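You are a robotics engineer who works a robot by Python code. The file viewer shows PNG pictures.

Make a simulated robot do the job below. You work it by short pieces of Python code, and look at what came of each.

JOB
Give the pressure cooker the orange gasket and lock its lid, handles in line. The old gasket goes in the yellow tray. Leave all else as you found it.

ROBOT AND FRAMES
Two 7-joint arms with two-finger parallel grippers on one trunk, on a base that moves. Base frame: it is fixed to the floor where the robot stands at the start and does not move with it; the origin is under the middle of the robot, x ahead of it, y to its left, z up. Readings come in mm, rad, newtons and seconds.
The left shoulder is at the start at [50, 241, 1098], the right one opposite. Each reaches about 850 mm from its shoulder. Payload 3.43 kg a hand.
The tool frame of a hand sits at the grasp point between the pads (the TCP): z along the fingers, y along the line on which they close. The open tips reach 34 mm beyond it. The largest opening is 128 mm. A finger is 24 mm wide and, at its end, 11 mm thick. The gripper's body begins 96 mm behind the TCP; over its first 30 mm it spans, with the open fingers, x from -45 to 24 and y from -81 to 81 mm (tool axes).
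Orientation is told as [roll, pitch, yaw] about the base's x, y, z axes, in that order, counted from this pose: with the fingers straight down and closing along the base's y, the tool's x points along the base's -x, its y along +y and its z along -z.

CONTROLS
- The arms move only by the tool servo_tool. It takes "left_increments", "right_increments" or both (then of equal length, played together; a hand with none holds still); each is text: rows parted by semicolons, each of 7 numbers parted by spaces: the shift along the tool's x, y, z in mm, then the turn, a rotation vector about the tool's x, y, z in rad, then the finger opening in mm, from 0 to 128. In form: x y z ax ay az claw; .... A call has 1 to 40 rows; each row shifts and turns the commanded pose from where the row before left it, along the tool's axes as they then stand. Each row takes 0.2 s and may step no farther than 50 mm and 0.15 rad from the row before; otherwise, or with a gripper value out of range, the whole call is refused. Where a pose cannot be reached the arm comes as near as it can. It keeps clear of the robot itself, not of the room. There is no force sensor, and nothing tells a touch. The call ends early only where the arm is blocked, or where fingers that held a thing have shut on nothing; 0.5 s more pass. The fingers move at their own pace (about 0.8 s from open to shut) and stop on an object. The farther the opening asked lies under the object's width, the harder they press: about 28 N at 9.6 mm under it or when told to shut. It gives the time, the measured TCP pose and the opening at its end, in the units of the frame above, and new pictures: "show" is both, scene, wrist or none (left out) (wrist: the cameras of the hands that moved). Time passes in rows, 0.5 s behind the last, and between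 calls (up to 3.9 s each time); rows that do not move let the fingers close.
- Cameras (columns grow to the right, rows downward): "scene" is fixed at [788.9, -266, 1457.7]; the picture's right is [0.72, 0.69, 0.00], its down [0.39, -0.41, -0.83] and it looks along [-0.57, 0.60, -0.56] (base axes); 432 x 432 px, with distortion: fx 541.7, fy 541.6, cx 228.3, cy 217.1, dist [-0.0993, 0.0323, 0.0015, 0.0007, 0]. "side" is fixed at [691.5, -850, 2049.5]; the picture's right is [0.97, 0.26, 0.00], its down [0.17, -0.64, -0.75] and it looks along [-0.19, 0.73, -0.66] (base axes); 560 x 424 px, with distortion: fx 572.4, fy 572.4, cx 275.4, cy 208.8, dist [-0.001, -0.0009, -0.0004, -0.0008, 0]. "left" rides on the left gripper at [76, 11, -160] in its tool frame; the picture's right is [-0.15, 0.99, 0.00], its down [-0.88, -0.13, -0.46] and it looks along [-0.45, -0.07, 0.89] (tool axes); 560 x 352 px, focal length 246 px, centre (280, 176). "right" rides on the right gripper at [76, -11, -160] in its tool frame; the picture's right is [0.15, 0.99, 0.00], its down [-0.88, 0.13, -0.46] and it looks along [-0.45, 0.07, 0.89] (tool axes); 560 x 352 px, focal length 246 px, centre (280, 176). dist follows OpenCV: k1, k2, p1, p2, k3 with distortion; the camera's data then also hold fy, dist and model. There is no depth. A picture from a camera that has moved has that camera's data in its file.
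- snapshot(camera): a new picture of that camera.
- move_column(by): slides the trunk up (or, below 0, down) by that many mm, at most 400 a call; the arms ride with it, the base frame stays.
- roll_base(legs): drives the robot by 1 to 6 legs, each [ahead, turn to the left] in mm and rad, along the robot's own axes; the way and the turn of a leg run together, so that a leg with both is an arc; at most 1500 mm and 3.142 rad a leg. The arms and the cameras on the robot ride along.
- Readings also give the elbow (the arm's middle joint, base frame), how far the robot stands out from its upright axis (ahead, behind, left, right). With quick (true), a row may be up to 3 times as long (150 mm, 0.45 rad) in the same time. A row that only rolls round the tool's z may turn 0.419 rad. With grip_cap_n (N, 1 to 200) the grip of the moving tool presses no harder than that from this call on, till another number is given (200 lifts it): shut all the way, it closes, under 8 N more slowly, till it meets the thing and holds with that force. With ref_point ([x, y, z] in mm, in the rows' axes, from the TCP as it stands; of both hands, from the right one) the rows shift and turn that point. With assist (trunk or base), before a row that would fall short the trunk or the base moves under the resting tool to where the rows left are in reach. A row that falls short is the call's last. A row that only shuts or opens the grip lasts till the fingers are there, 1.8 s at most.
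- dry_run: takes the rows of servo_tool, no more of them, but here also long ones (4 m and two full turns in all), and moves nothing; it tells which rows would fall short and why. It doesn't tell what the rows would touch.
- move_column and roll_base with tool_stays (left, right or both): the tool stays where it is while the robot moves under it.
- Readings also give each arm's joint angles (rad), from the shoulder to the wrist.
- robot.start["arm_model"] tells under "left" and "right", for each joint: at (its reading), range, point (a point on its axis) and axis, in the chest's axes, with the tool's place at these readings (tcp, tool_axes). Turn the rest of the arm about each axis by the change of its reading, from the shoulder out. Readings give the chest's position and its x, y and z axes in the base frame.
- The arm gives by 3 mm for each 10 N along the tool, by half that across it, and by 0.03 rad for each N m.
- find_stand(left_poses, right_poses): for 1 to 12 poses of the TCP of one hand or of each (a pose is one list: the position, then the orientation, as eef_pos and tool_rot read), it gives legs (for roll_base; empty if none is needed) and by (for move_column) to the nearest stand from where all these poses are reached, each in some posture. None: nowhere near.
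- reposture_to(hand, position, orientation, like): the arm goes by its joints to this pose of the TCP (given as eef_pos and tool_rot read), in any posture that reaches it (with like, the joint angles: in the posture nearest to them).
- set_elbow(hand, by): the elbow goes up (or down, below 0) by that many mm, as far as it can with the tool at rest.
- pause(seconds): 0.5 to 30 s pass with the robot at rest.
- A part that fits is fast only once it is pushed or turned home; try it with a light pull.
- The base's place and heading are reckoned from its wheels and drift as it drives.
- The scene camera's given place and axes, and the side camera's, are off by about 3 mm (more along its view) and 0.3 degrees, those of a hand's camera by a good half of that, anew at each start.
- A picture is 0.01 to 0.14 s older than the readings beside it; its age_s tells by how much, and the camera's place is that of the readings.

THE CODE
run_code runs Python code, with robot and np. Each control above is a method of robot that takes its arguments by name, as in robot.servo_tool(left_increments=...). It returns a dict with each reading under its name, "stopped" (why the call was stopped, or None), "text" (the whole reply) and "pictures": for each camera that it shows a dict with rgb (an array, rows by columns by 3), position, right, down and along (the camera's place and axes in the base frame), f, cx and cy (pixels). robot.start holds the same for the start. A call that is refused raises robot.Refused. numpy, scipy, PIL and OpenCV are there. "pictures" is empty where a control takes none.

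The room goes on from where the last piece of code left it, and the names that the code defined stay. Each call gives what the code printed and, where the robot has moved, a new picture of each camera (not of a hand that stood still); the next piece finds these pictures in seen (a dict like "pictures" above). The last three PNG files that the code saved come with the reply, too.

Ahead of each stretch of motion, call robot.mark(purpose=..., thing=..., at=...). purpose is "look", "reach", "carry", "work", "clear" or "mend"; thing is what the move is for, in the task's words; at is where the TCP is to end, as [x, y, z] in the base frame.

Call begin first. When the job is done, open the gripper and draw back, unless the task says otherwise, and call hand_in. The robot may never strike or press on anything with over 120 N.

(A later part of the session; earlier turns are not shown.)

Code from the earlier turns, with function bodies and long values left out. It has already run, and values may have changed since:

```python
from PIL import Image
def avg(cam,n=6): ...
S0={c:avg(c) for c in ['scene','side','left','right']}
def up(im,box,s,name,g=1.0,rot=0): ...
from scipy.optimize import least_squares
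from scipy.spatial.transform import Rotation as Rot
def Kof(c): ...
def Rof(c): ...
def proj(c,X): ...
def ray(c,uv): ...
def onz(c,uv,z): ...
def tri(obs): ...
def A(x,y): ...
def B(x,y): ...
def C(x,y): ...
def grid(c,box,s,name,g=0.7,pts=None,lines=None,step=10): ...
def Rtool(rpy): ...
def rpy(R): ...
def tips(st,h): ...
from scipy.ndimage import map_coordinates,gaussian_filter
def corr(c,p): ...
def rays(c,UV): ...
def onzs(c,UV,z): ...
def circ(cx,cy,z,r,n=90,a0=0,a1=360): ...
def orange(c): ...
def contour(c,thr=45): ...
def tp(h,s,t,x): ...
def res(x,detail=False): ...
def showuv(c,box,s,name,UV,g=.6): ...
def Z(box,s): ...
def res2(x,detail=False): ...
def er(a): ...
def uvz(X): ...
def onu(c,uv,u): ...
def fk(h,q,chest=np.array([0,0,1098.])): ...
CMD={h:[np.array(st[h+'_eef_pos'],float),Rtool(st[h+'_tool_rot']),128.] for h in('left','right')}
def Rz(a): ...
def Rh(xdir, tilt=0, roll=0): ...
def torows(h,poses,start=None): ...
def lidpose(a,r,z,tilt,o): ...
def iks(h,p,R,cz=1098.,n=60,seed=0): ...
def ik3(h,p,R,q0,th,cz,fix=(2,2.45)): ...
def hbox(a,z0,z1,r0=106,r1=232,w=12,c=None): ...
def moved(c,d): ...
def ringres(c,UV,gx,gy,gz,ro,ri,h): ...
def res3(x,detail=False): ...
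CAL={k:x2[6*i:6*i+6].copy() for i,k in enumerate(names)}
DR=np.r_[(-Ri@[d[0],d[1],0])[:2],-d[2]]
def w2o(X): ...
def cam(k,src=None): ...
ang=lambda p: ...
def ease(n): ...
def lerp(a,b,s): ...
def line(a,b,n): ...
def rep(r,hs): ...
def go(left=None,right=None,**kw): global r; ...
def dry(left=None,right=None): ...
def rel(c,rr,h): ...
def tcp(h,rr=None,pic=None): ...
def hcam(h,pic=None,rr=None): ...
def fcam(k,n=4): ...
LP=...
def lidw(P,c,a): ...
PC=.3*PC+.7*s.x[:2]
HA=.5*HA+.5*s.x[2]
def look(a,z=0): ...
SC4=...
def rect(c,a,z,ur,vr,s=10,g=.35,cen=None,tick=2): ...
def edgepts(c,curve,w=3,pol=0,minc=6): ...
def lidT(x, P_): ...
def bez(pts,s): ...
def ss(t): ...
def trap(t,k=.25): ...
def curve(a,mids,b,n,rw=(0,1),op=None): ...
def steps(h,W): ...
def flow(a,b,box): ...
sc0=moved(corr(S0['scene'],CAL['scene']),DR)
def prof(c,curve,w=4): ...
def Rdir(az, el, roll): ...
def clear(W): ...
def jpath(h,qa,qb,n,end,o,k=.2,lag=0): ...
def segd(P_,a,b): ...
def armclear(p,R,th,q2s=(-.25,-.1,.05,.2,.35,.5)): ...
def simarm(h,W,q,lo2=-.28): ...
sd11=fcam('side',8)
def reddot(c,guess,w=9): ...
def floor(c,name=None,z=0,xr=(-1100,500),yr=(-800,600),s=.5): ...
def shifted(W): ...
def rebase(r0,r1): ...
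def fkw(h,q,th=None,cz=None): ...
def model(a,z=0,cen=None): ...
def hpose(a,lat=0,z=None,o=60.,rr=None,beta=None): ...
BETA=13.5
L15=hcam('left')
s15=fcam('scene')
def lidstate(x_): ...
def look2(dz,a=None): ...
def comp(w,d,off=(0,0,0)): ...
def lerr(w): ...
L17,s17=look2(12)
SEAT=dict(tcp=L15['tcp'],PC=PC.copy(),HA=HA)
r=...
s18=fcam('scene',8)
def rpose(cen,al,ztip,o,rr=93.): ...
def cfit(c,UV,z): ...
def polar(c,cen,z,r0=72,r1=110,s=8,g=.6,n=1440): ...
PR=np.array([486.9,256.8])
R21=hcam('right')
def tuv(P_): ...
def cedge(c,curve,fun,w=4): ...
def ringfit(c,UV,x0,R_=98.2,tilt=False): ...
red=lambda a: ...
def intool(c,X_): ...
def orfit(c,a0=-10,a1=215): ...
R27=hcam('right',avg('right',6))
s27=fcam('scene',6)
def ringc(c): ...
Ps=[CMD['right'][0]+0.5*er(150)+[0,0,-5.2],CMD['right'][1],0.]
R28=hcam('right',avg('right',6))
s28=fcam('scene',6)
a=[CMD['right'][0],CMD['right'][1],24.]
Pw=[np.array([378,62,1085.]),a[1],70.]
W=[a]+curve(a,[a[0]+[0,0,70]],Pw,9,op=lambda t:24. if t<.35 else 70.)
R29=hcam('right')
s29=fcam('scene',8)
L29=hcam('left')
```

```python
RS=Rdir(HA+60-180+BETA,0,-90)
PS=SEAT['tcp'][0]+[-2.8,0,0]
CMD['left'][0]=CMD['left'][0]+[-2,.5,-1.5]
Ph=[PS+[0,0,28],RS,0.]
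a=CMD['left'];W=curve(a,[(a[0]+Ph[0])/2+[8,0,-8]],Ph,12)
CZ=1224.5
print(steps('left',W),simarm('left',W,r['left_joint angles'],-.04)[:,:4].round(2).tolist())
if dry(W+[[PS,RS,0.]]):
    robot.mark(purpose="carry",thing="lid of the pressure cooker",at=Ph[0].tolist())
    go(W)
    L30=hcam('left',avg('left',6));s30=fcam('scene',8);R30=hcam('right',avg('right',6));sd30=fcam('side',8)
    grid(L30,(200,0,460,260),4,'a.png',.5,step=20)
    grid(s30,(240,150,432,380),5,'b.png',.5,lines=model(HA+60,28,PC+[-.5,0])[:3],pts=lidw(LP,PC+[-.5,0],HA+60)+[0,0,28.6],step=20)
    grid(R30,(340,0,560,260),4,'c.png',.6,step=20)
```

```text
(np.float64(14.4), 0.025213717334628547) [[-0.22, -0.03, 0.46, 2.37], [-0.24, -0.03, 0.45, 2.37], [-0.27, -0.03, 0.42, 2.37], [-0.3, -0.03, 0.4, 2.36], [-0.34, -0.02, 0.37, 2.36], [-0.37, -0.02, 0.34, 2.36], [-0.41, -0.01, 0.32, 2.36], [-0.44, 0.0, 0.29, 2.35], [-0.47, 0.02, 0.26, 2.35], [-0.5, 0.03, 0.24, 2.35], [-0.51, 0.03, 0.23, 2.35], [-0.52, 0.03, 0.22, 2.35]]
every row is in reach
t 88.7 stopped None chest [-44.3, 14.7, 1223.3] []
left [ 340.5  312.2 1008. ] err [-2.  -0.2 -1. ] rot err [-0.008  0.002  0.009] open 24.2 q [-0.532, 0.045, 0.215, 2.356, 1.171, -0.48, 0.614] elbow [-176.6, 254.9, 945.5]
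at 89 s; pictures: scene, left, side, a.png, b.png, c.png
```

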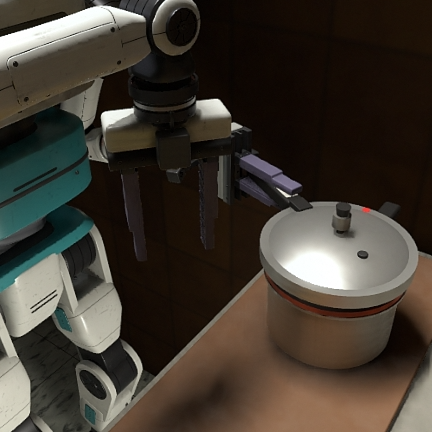

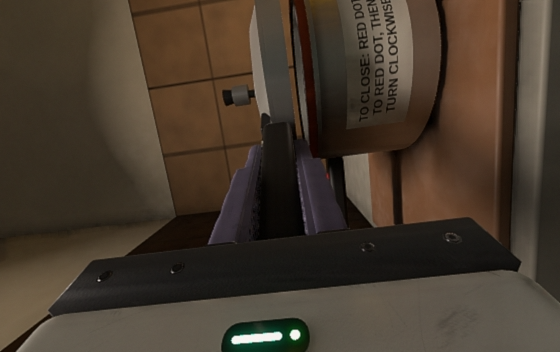

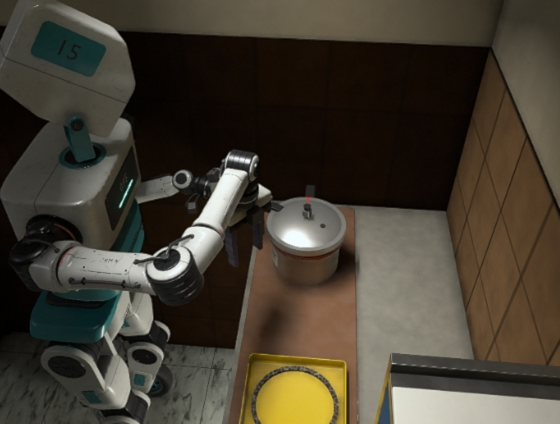

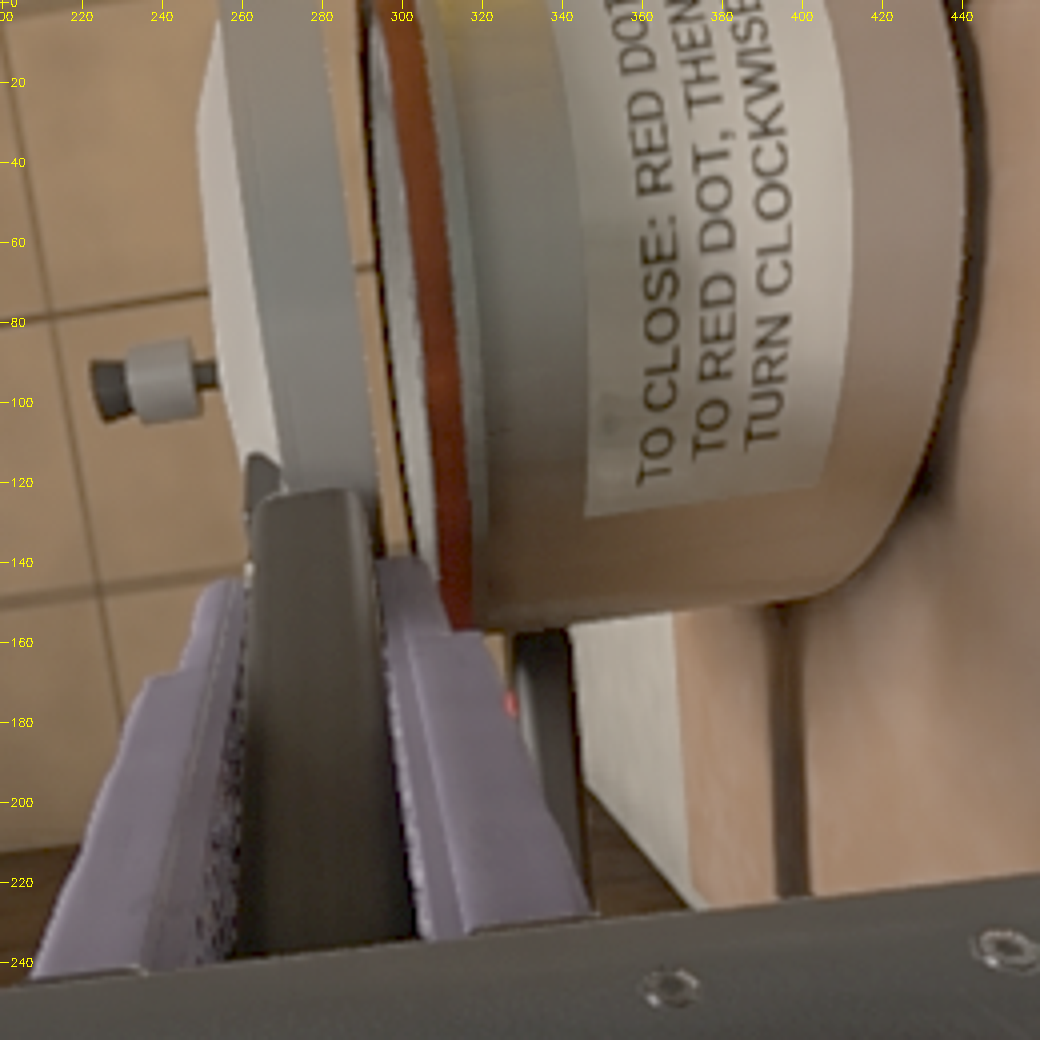

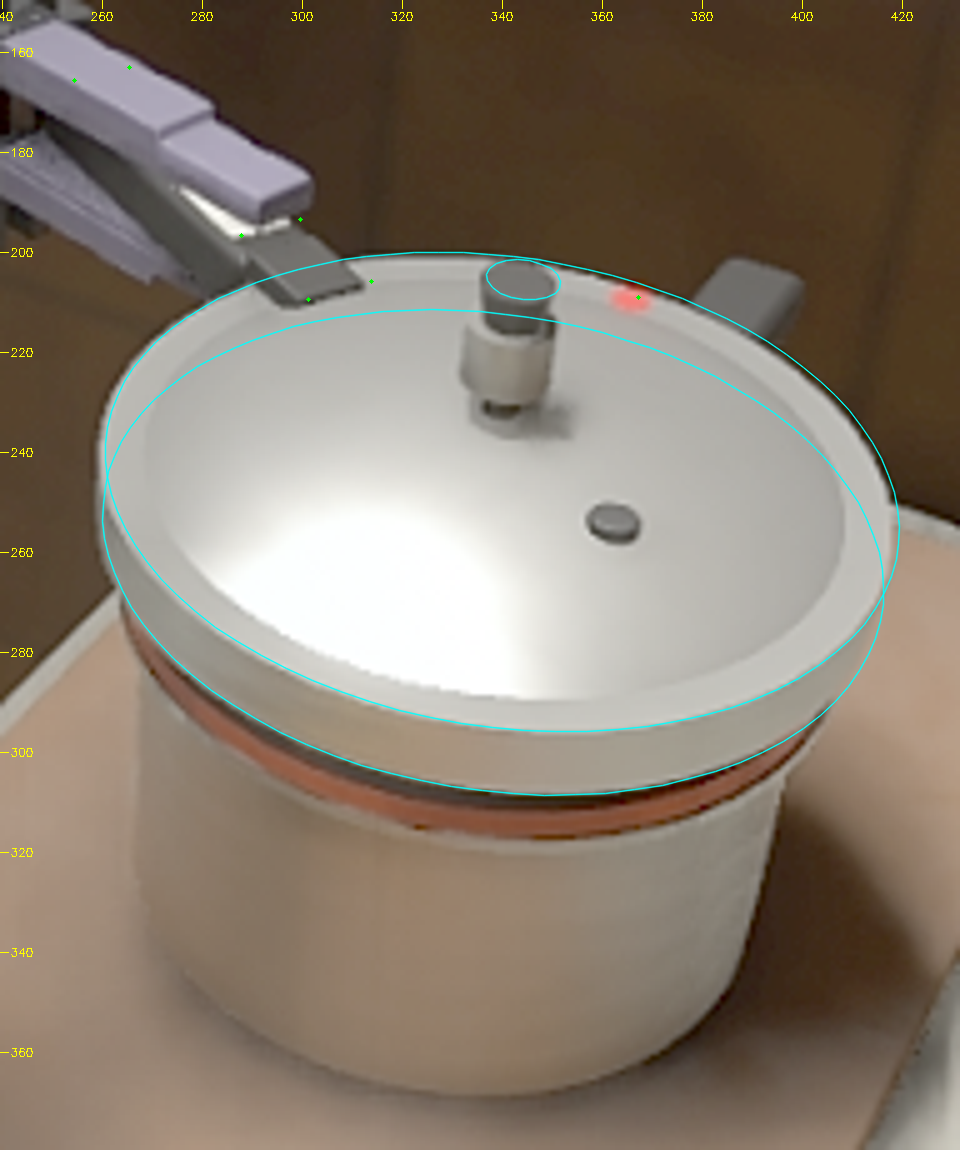

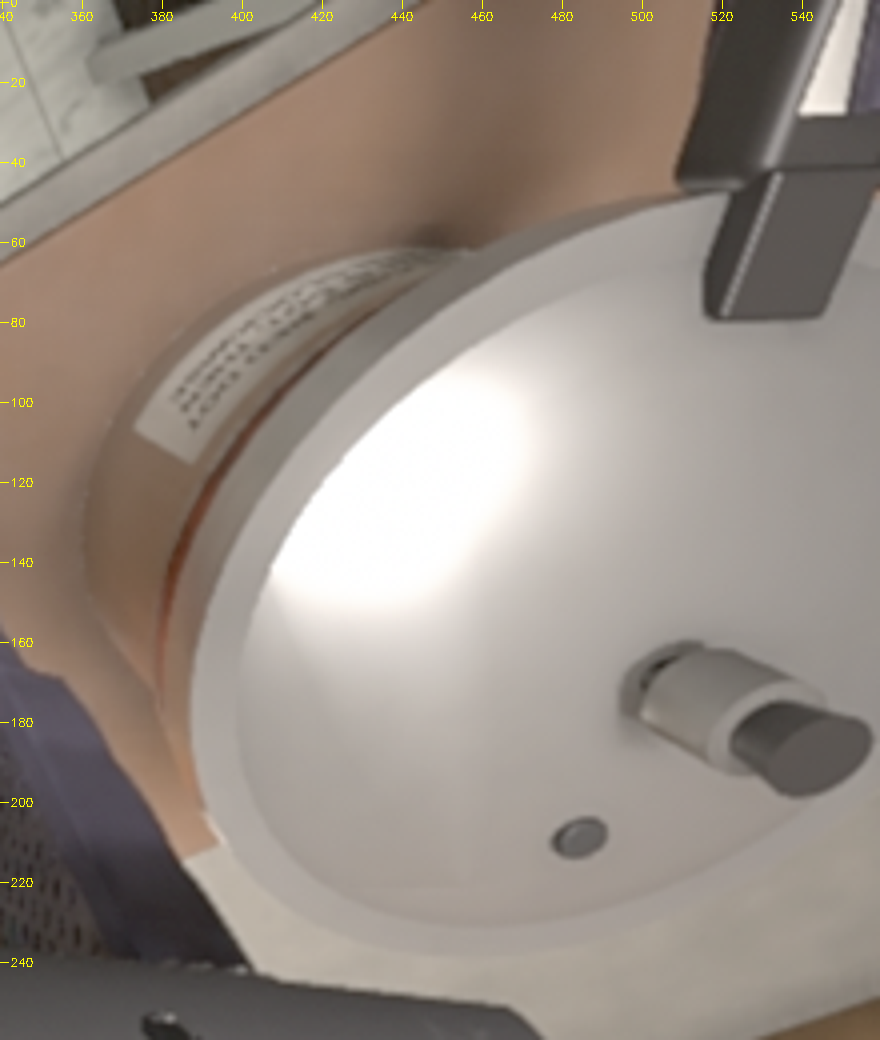

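```python
def hp(c):
    g=np.log(c['rgb'].astype(float).mean(2)+8);return gaussian_filter(g,1.)-gaussian_filter(g,5)
aa,zz=np.meshgrid(np.radians(np.arange(148,205,.5)),np.arange(884,948,.7))
CY=np.c_[SEAT['PC'][0]+91.3*np.cos(aa).ravel(),SEAT['PC'][1]+91.3*np.sin(aa).ravel(),zz.ravel()]
u15=proj(L15,CY);ok=u15[:,1]>10;CY=CY[ok];ref=map_coordinates(hp(L15),u15[ok].T[::-1],order=1)
LIDT=SEAT['tcp'][1].T@(np.r_[SEAT['PC'],984.8]-SEAT['tcp'][0])
def lidoff(c,x0=(-3,0,0)):
    g=hp(c);best=None
    def f(x):
        u=proj(c,CY+x);v=map_coordinates(g,u.T[::-1],order=1,mode='nearest');return v*(ref@v)/(v@v)-ref
    for dz in(-2,0,2):
        for dy in(-2,0,2):
            s=least_squares(f,np.array(x0)+[0,dy,dz],diff_step=None,x_scale=1.)
            if best is None or s.cost<best.cost:best=s
    p,R=c['tcp'];off=p+R@LIDT-(np.r_[SEAT['PC'],984.8]+best.x)
    print('left cam: pot shift',best.x.round(2),'fit',round(2*best.cost/(ref@ref),2),'lid off',off.round(2),'rot',Rot.from_matrix(R@SEAT['tcp'][1].T).as_rotvec().round(4));return off
lidoff(L17,(0,0,0));o=lidoff(L30)
grey=lambda a:255*(a.mean(2)/255)**.6
def rimfit(c,cen,z,arcs,R_=None,w=3):
    U=np.concatenate([cedge(c,circ(*cen,z,105.7,int(a1-a0),a0,a1),grey,w) for a0,a1 in arcs]);return cfit(c,U,z)
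arcs=[(0,35),(55,85),(110,135),(180,235),(270,355)]
print('scene ref',rimfit(SC4,PC,984.8,arcs),rimfit(s15,PC,985.1,arcs),'now',rimfit(s30,PC-1,984.8+o[2],arcs))
Rr=dict(R29);Rr['rgb']=R30['rgb']
U=cedge(R29,circ(*PR,980,98.2,150,100,330),lambda a:a[...,0]-a[...,2],3);print('right gasket',cfit(R29,U,980),ringfit(R29,U,[*PR,980]))
print('right lid',rimfit(Rr,PR,986.7+o[2],[(180,345)],w=4))
```

```text
left cam: pot shift [-0.94  0.15  0.11] fit 0.06 lid off [ 0.03  1.06 19.27] rot [-0.001 -0.014  0.006]
left cam: pot shift [-2.5   0.19  0.06] fit 0.07 lid off [-1.54  1.36 26.68] rot [-0.005  0.004  0.008]
scene ref (array([490.602, 254.471, 105.966]), np.float64(0.13445905024903482)) (array([490.378, 254.644, 105.755]), np.float64(0.24323936259619927)) now (array([488.255, 254.869, 105.496]), np.float64(0.3066361358751095))
right gasket (array([486.634, 255.49 ,  98.27 ]), np.float64(0.2654210564439978)) (array([486.501, 255.372, 980.185]), np.float64(0.2626615783954662))
right lid (array([485.614, 258.509, 106.112]), np.float64(0.09024901853663891))
at 89 s; pictures: none, as the robot has not moved
```

```python
def nudge(dlid,rv):
    p,R,o_=CMD['left'];Q=Rot.from_rotvec(rv).as_matrix();c_=p+R@LIDT;return [c_+np.array(dlid)-Q@R@LIDT,Q@R,o_]
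Pn=nudge([1.6,-1.5,-10],[.006,-.002,-.007])
robot.mark(purpose="carry",thing="lid of the pressure cooker",at=(Pn[0]+[0,0,-17]).tolist())
go(line(CMD['left'],Pn,4))
L31=hcam('left',avg('left',6));s31=fcam('scene',8);o=lidoff(L31);print('scene',rimfit(s31,PC-1,984.8+o[2],arcs))
Rr['rgb']=avg('right')['rgb'];print('right lid',rimfit(Rr,PR,987.3+o[2],[(180,345)],w=4))
grid(L31,(200,0,460,260),3,'a.png',.5,step=20)
```

```text
t 89.9 stopped None chest [-44.3, 14.6, 1223.3] []
left [343.8 312.8 998.6] err [-0.8  0.9 -0.4] rot err [-0.005  0.001  0.01 ] open 24.2 q [-0.529, 0.068, 0.195, 2.323, 1.21, -0.449, 0.567] elbow [-176.9, 261.9, 949.3]
left cam: pot shift [-3.21  1.63  0.4 ] fit 0.07 lid off [ 1.55 -0.5  17.53] rot [0.004 0.001 0.002]
scene (array([491.267, 253.485, 105.883]), np.float64(0.15048266525445797))
right lid (array([487.969, 256.21 , 105.691]), np.float64(0.1317609741194019))
at 90 s; pictures: scene, left, side, a.png
```

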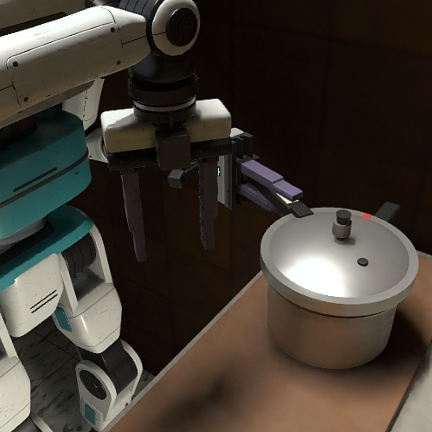

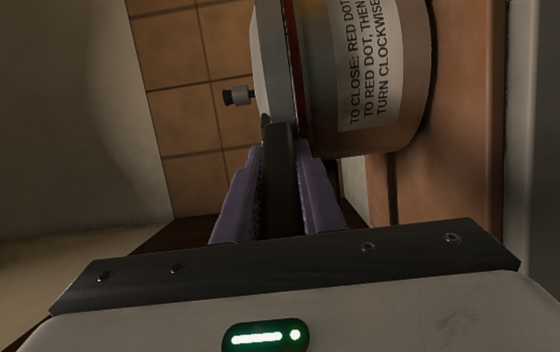

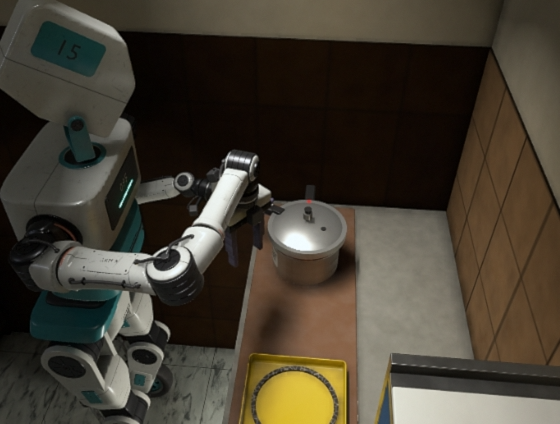

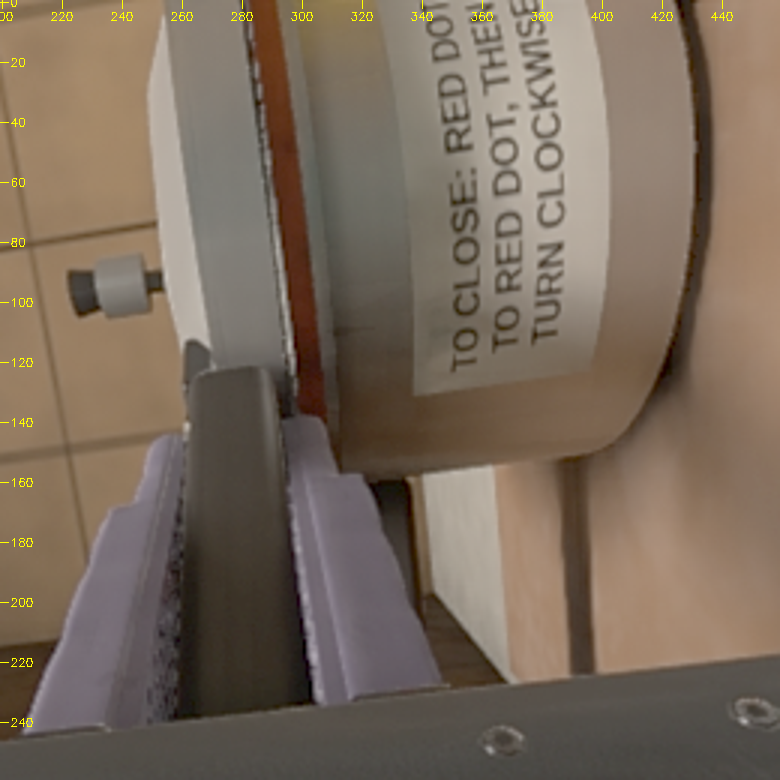

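```python
Pn=nudge([-1.1,.1,-18.5],[0,0,0]);a=CMD['left']
robot.mark(purpose="carry",thing="lid of the pressure cooker",at=Pn[0].tolist())
go(curve(a,[a[0]+[-1.2,.1,-6]],Pn,7))
L32=hcam('left',avg('left',6));s32=fcam('scene',8);o=lidoff(L32);print('scene',rimfit(s32,PC-1,984.8,arcs));lidstate(s32)
grid(L32,(200,0,460,260),3,'a.png',.5,step=20)
grid(s32,(240,150,432,380),5,'b.png',.5,lines=model(HA+60,0,PC+[-.8,0])[:1],pts=lidw(LP,PC+[-.8,0],HA+60),step=20)
```

```text
t 91.5 stopped None chest [-45.1, 14.9, 1223.7] []
left [343.  312.9 979.9] err [-0.5  0.9 -0.6] rot err [-0.007  0.002  0.006] open 24.2 q [-0.552, 0.12, 0.168, 2.269, 1.344, -0.375, 0.449] elbow [-182.9, 276.3, 950.4]
left cam: pot shift [-2.88  1.29 -0.88] fit 0.05 lid off [ 0.18 -0.82 -0.06] rot [ 0.002  0.002 -0.002]
scene (array([489.446, 253.934, 105.939]), np.float64(0.14602496565890277))
dot 0.2 [0.7, 0.5, -0.9, -1.45, -0.2] pot [-0.25, 0.1]
at 92 s; pictures: scene, left, side, a.png, b.png
```

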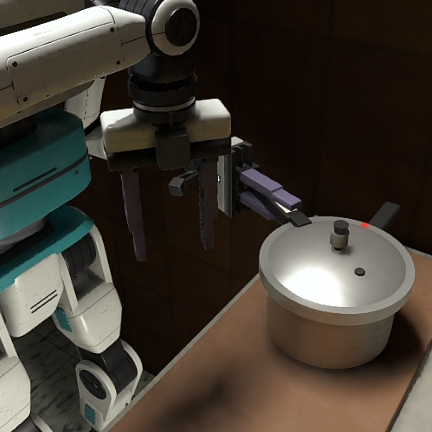

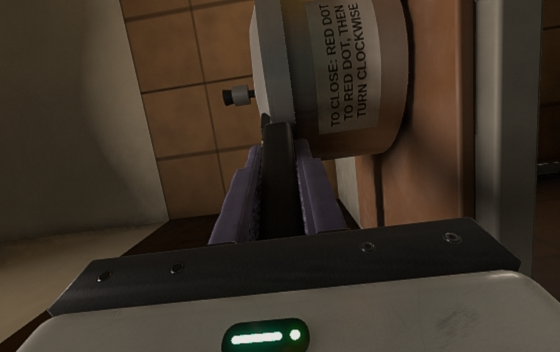

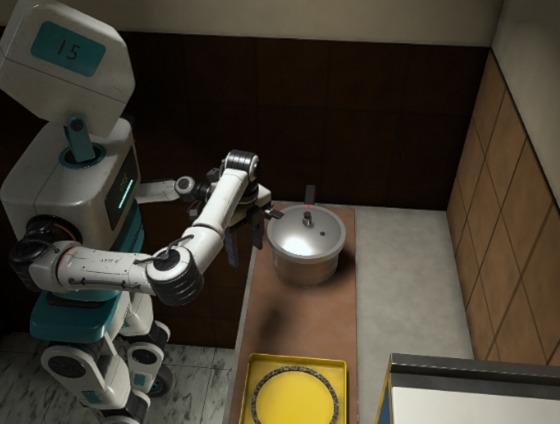

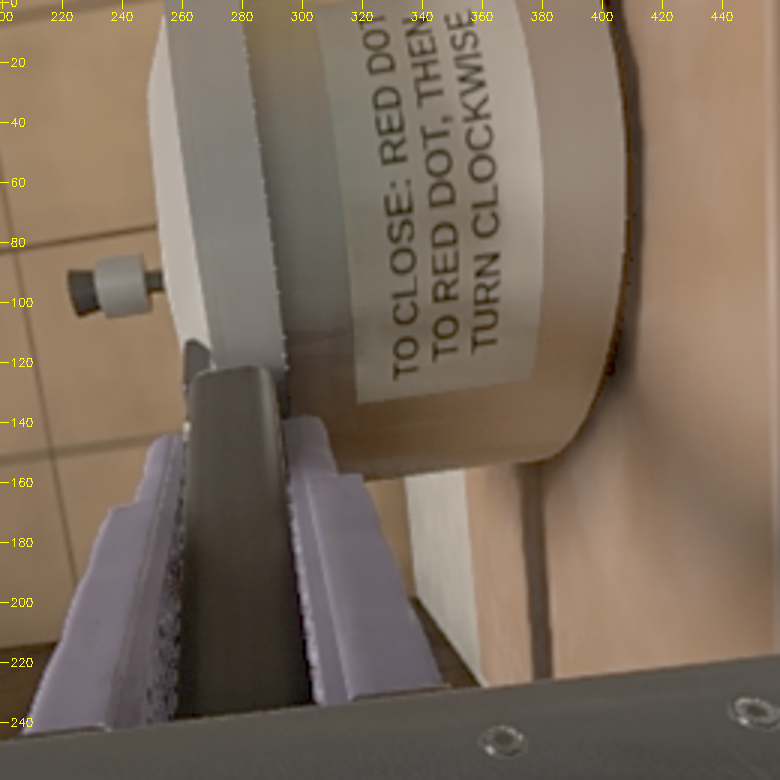

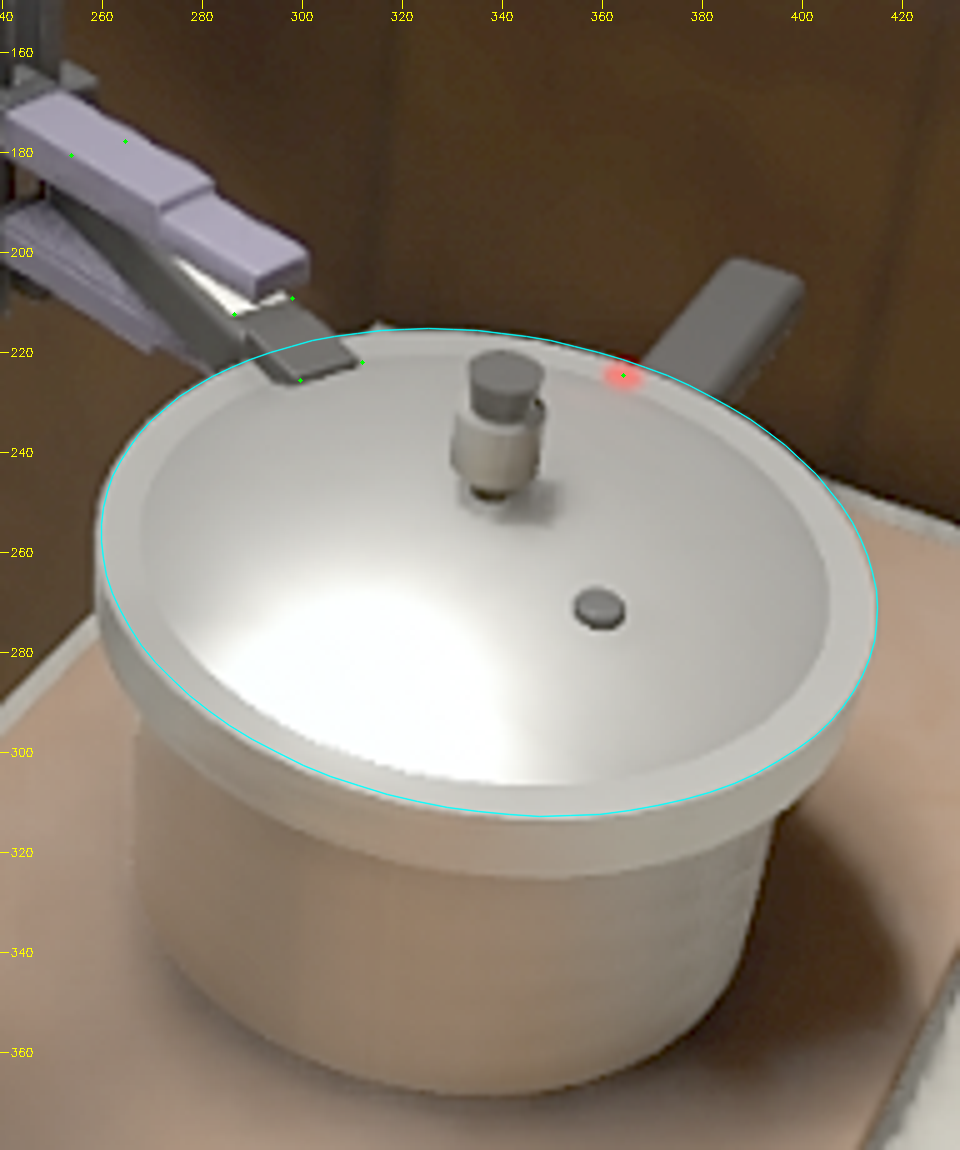

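```python
PL=SEAT['PC']+[-2.9,1.0]
a=comp(CMD['left'],-.010,(-.2,.6,0))
def about(w,deg): c_=np.r_[PL,0];return [Rz(deg)@(w[0]-c_)+c_,Rz(deg)@w[1],w[2]]
W=line(CMD['left'],a,2)+[about(a,-9*s_) for s_ in ease(6)]
def push(ad,lat=15.,o=0.,rr=165.):
    phi=-8+17*min(1,(HA+51-ad)/51);R=Rdir(phi,0,-90);K=np.r_[PL,981.]+rr*er(ad)+lat*er(ad+90);return [K-R@[-12,0,34],R,o]
op=[W[-1][0],W[-1][1],44.]
W2=[op]+line(op,push(HA+51,25,44.),6)
W3=[push(HA+51,25)]+[push(HA+51-51*s_) for s_ in np.linspace(0,1,14)]
print(clear(W)[:,0].max(),clear(W2)[:,0].max(),clear(W3)[:,0].max(),uvz(W[-1][0]-236*W[-1][1][:,2]))
if dry(W+W2+W3):
    robot.mark(purpose="work",thing="lid of the pressure cooker",at=W[-1][0].tolist())
    go(W)
    s33=fcam('scene',8);print('scene',rimfit(s33,PC-1,984.8,[(0,35),(55,80),(110,130),(180,235),(270,355)]))
def lidang(c,guess): 
    p=onz(c,reddot(c,np.r_[PC,984]+98*er(HA-60+guess)),984.6)[:2]-(PC+[-.8,-.2]);return np.degrees(np.arctan2(p[1],p[0]))+60-HA
print('angle',lidang(s33,51),'ref open',lidang(s32,60))
```

```text
247.2 247.2 212.4 [[-334.3  202.7  980.3]]
every row is in reach
t 93.4 stopped None chest [-45.1, 15.0, 1224.2] []
left [352.3 334.4 980.5] err [-1.5 -0.1  2.3] rot err [-0.012 -0.009  0.006] open 24.2 q [-0.469, 0.269, 0.262, 2.154, 1.658, -0.534, 0.316] elbow [-164.1, 327.5, 950.8]
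scene (array([488.17 , 253.213, 105.815]), np.float64(0.1819133741925043))
angle 51.328360482049305 ref open 59.82148948284396
at 93 s; pictures: scene, left, side
```

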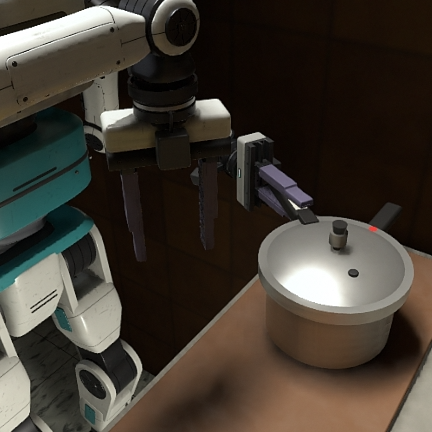

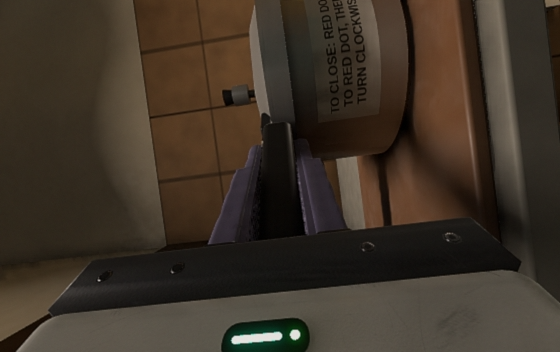

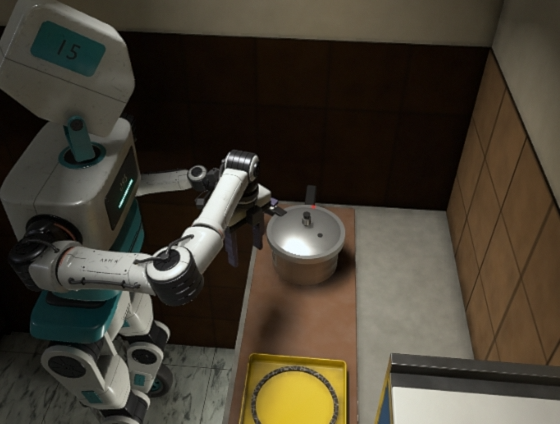

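```python
def potstate(x_): print('pot',[float(prof(x_,circ(*PC,865,91,40,a0,a1),4)) for a0,a1 in[(270,300),(330,355)]],'lid',rimfit(x_,PC-1.5,984.8,[(0,25),(60,80),(180,235),(270,355)])[0])
potstate(s32);potstate(s33)
W=W2+[push(HA+51,25)]
robot.mark(purpose="reach",thing="lid handle of the pressure cooker",at=W[-1][0].tolist())
go(W)
s34=fcam('scene',8);L34=hcam('left');potstate(s34);print(lidang(s34,51))
grid(L34,(200,0,460,260),3.5,'a.png',.5,lines=model(HA+51.3,0,PL)[:3],step=20)
grid(s34,(220,130,432,380),4.5,'b.png',.5,lines=hbox(HA,955,955,106,232,15),step=20)
```

```text
pot [-0.25, 0.1] lid [489.398 253.98  105.976]
pot [-0.5, 0.7] lid [488.068 253.312 105.898]
t 97.6 stopped None chest [-45.4, 15.2, 1224.2] []
left [295.  310.1 981.1] err [-1.3  0.3  0.1] rot err [-0.005 -0.001  0.009] open 0.0 q [-0.728, 0.07, 0.229, 2.342, 1.634, -0.412, 0.159] elbow [-225.0, 253.3, 979.1]
pot [-0.7, 0.5] lid [488.668 252.691 105.948]
51.007498166161184
at 98 s; pictures: scene, left, side, a.png, b.png
```

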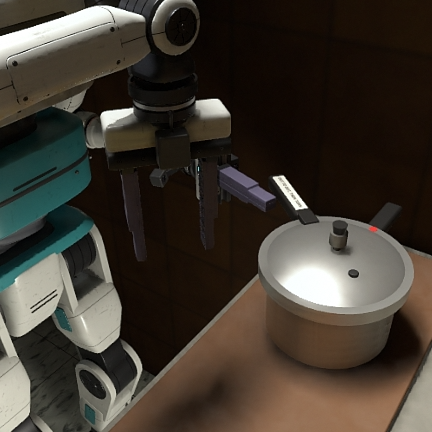

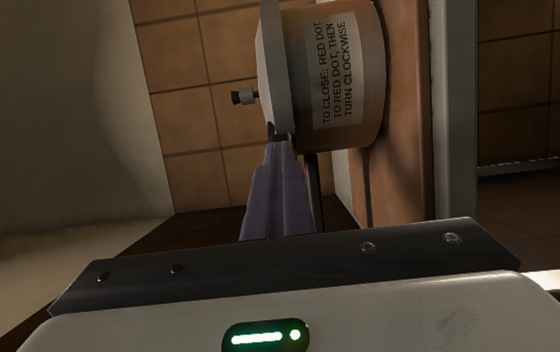

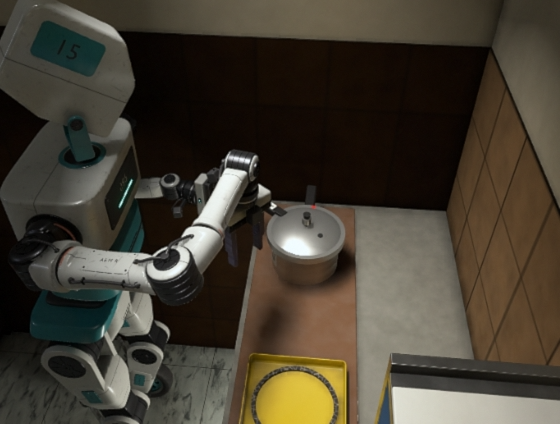

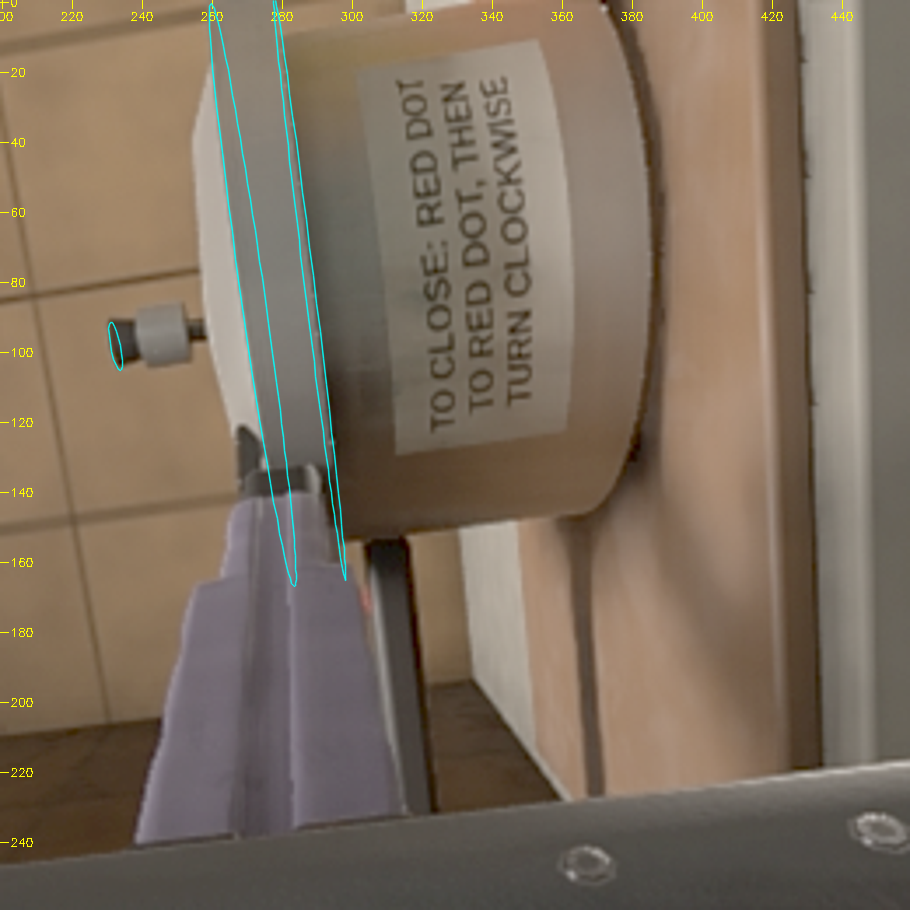

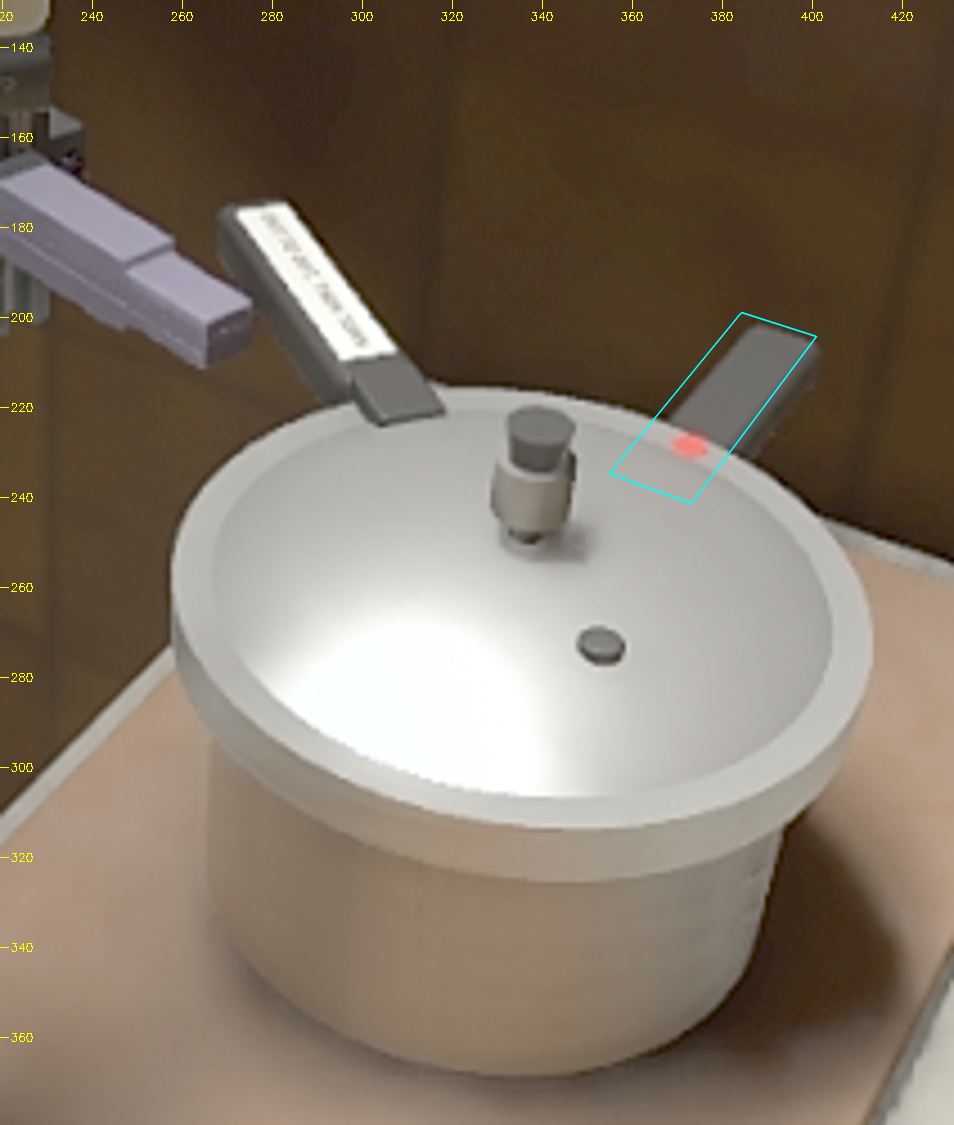

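```python
PL=PL+[-1.1,-1.6]
n=14;W=[push(HA+51,15.5)]+[push(HA+51-39*trap(t,.2)) for t in np.arange(1,n+1)/n]
robot.mark(purpose="work",thing="lid of the pressure cooker",at=push(HA)[0].tolist())
go(W)
s35=fcam('scene',8);L35=hcam('left');sd35=fcam('side',8);potstate(s35);print(lidang(s35,12))
grid(L35,(200,0,460,260),3.5,'a.png',.5,step=20)
grid(s35,(220,130,432,380),4.5,'b.png',.45,lines=hbox(HA,955,955,106,232,15),step=20)
```

```text
t 100.9 stopped None chest [-45.5, 14.9, 1224.2] []
left [377.8 389.8 979.9] err [-1.9  1.3 -1.1] rot err [-0.01  -0.002 -0.   ] open 0.0 q [-0.368, -0.019, 0.295, 2.166, 1.077, -0.408, 0.634] elbow [-128.0, 245.6, 927.4]
pot [-0.65, 0.5] lid [489.065 251.979 105.815]
11.243836834572846
at 101 s; pictures: scene, left, side, a.png, b.png
```

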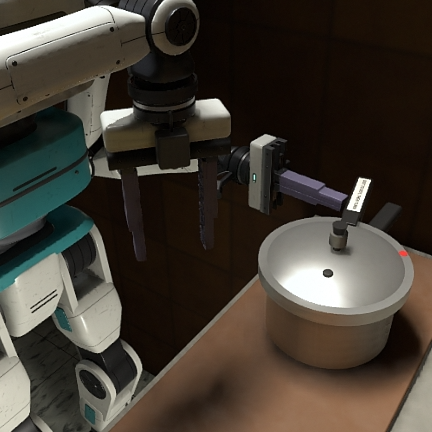

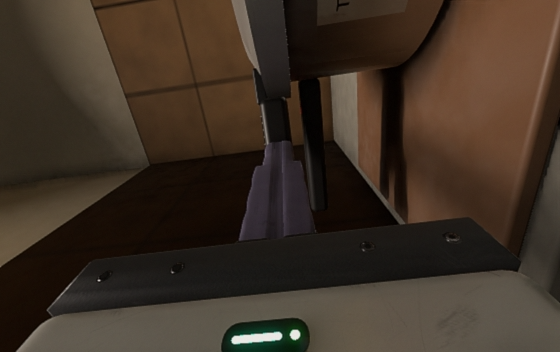

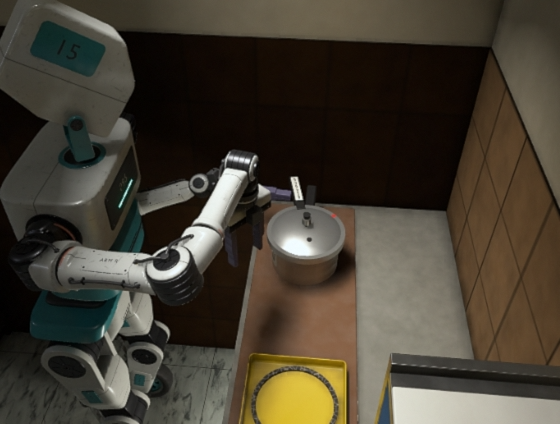

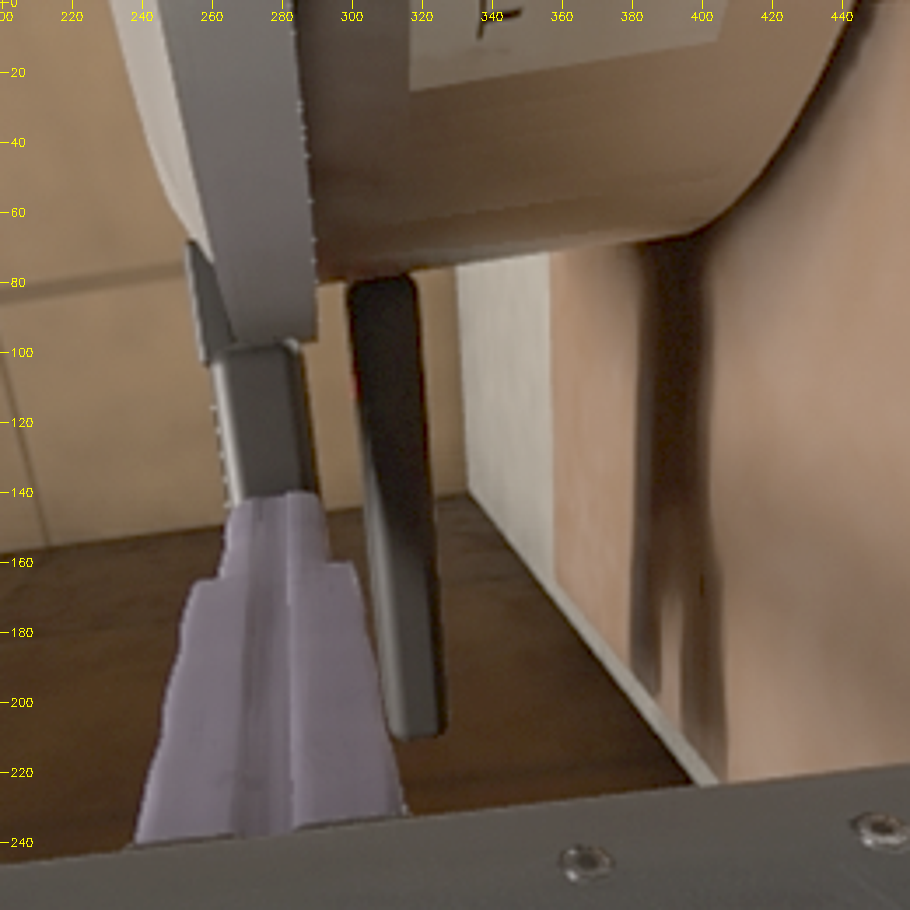

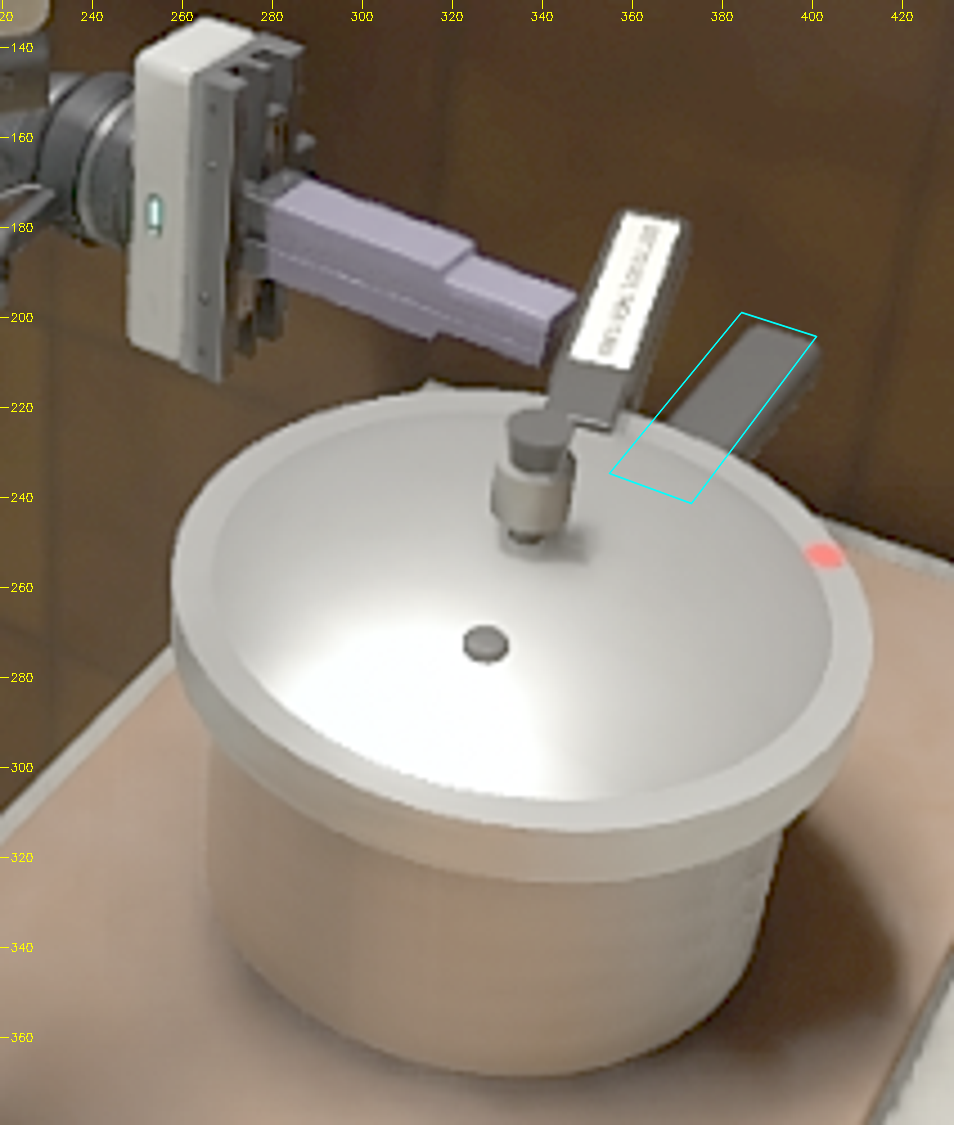

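```python
def gimg(c): return gaussian_filter(np.sqrt(c['rgb'].astype(float)[...,2]),.7)
def matchrot(ref,cref,aref,now,cnow,agrid,z,ur,vr):
    u,v=np.meshgrid(np.arange(*ur,.7),np.arange(*vr,1.));P_=np.c_[u.ravel(),v.ravel(),np.full(u.size,z)]
    t=map_coordinates(gimg(ref),proj(ref,lidw(P_,cref,aref)).T[::-1],order=1);g=gimg(now)
    cc=[np.corrcoef(t,map_coordinates(g,proj(now,lidw(P_,cnow,a_)).T[::-1],order=1))[0,1] for a_ in agrid];i=int(np.argmax(cc));return round(agrid[i]-HA,2),round(cc[i],3)
PN=PC+[-1.9,-1.8];sd0=moved(corr(S0['side'],CAL['side']),DR)
ag=HA+np.arange(-6,16,.1)
print('pot handle',matchrot(SC4,PC,HA,s35,PN,ag,955,(-24,24),(165,240)),matchrot(sd11,PC,HA,sd35,PN,ag,955,(-20,24),(165,240)))
print('lid handle',matchrot(sc0,PC,HA,s35,PN,ag,992.5,(-14,14),(112,230)),matchrot(sd0,PC,HA,sd35,PN,ag,992.5,(-14,14),(112,230)))
```

```text
pot handle (np.float64(-1.7), np.float64(0.999)) (np.float64(10.3), np.float64(0.234))
lid handle (np.float64(12.7), np.float64(0.946)) (np.float64(12.7), np.float64(0.92))
at 101 s; pictures: none, as the robot has not moved
```

```python
def push2(ad):
    w=push(ad);
    if ad<HA:
        R=Rdir(9+ad-HA,0,-90);K=w[0]+w[1]@[-12,0,34];w=[K-R@[-12,0,34],R,0.]
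    return w
W=[push2(HA+12-14.7*s_) for s_ in ease(9)]
robot.mark(purpose="work",thing="lid of the pressure cooker",at=W[-1][0].tolist())
go(W)
def check():
    s_=fcam('scene',8);sd_=fcam('side',8);potstate(s_)
    ag=HA+np.arange(-14,8,.1)
    print('lid handle',matchrot(sc0,PC,HA,s_,PN,ag,992.5,(-14,14),(112,230)),matchrot(sd0,PC,HA,sd_,PN,ag,992.5,(-14,14),(112,230)))
    up(np.hstack([sc0['rgb'][170:250,340:420],s_['rgb'][170:250,340:420],s35['rgb'][170:250,340:420]]),(0,0,240,80),7.5,'a.png',.35)
    up(np.hstack([sd0['rgb'][165:225,290:335],sd_['rgb'][165:225,290:335],sd35['rgb'][165:225,290:335]]),(0,0,135,60),11,'b.png',.4)
    L=hcam('left');grid(L,(200,0,460,260),3.5,'c.png',.5,step=20)
    return s_,sd_,L
s36,sd36,L36=check()
```

```text
t 103.0 stopped None chest [-44.6, 14.3, 1224.6] []
left [417.3 402.2 979.7] err [-2.8  0.6 -1.3] rot err [-0.004 -0.007  0.008] open 0.0 q [-0.232, 0.014, 0.258, 2.059, 0.895, -0.375, 0.792] elbow [-86.9, 259.0, 918.1]
pot [-0.5, 0.25] lid [489.839 252.33  105.737]
lid handle (np.float64(-2.1), np.float64(0.927)) (np.float64(-2.1), np.float64(0.904))
at 103 s; pictures: scene, left, side, a.png, b.png, c.png
```

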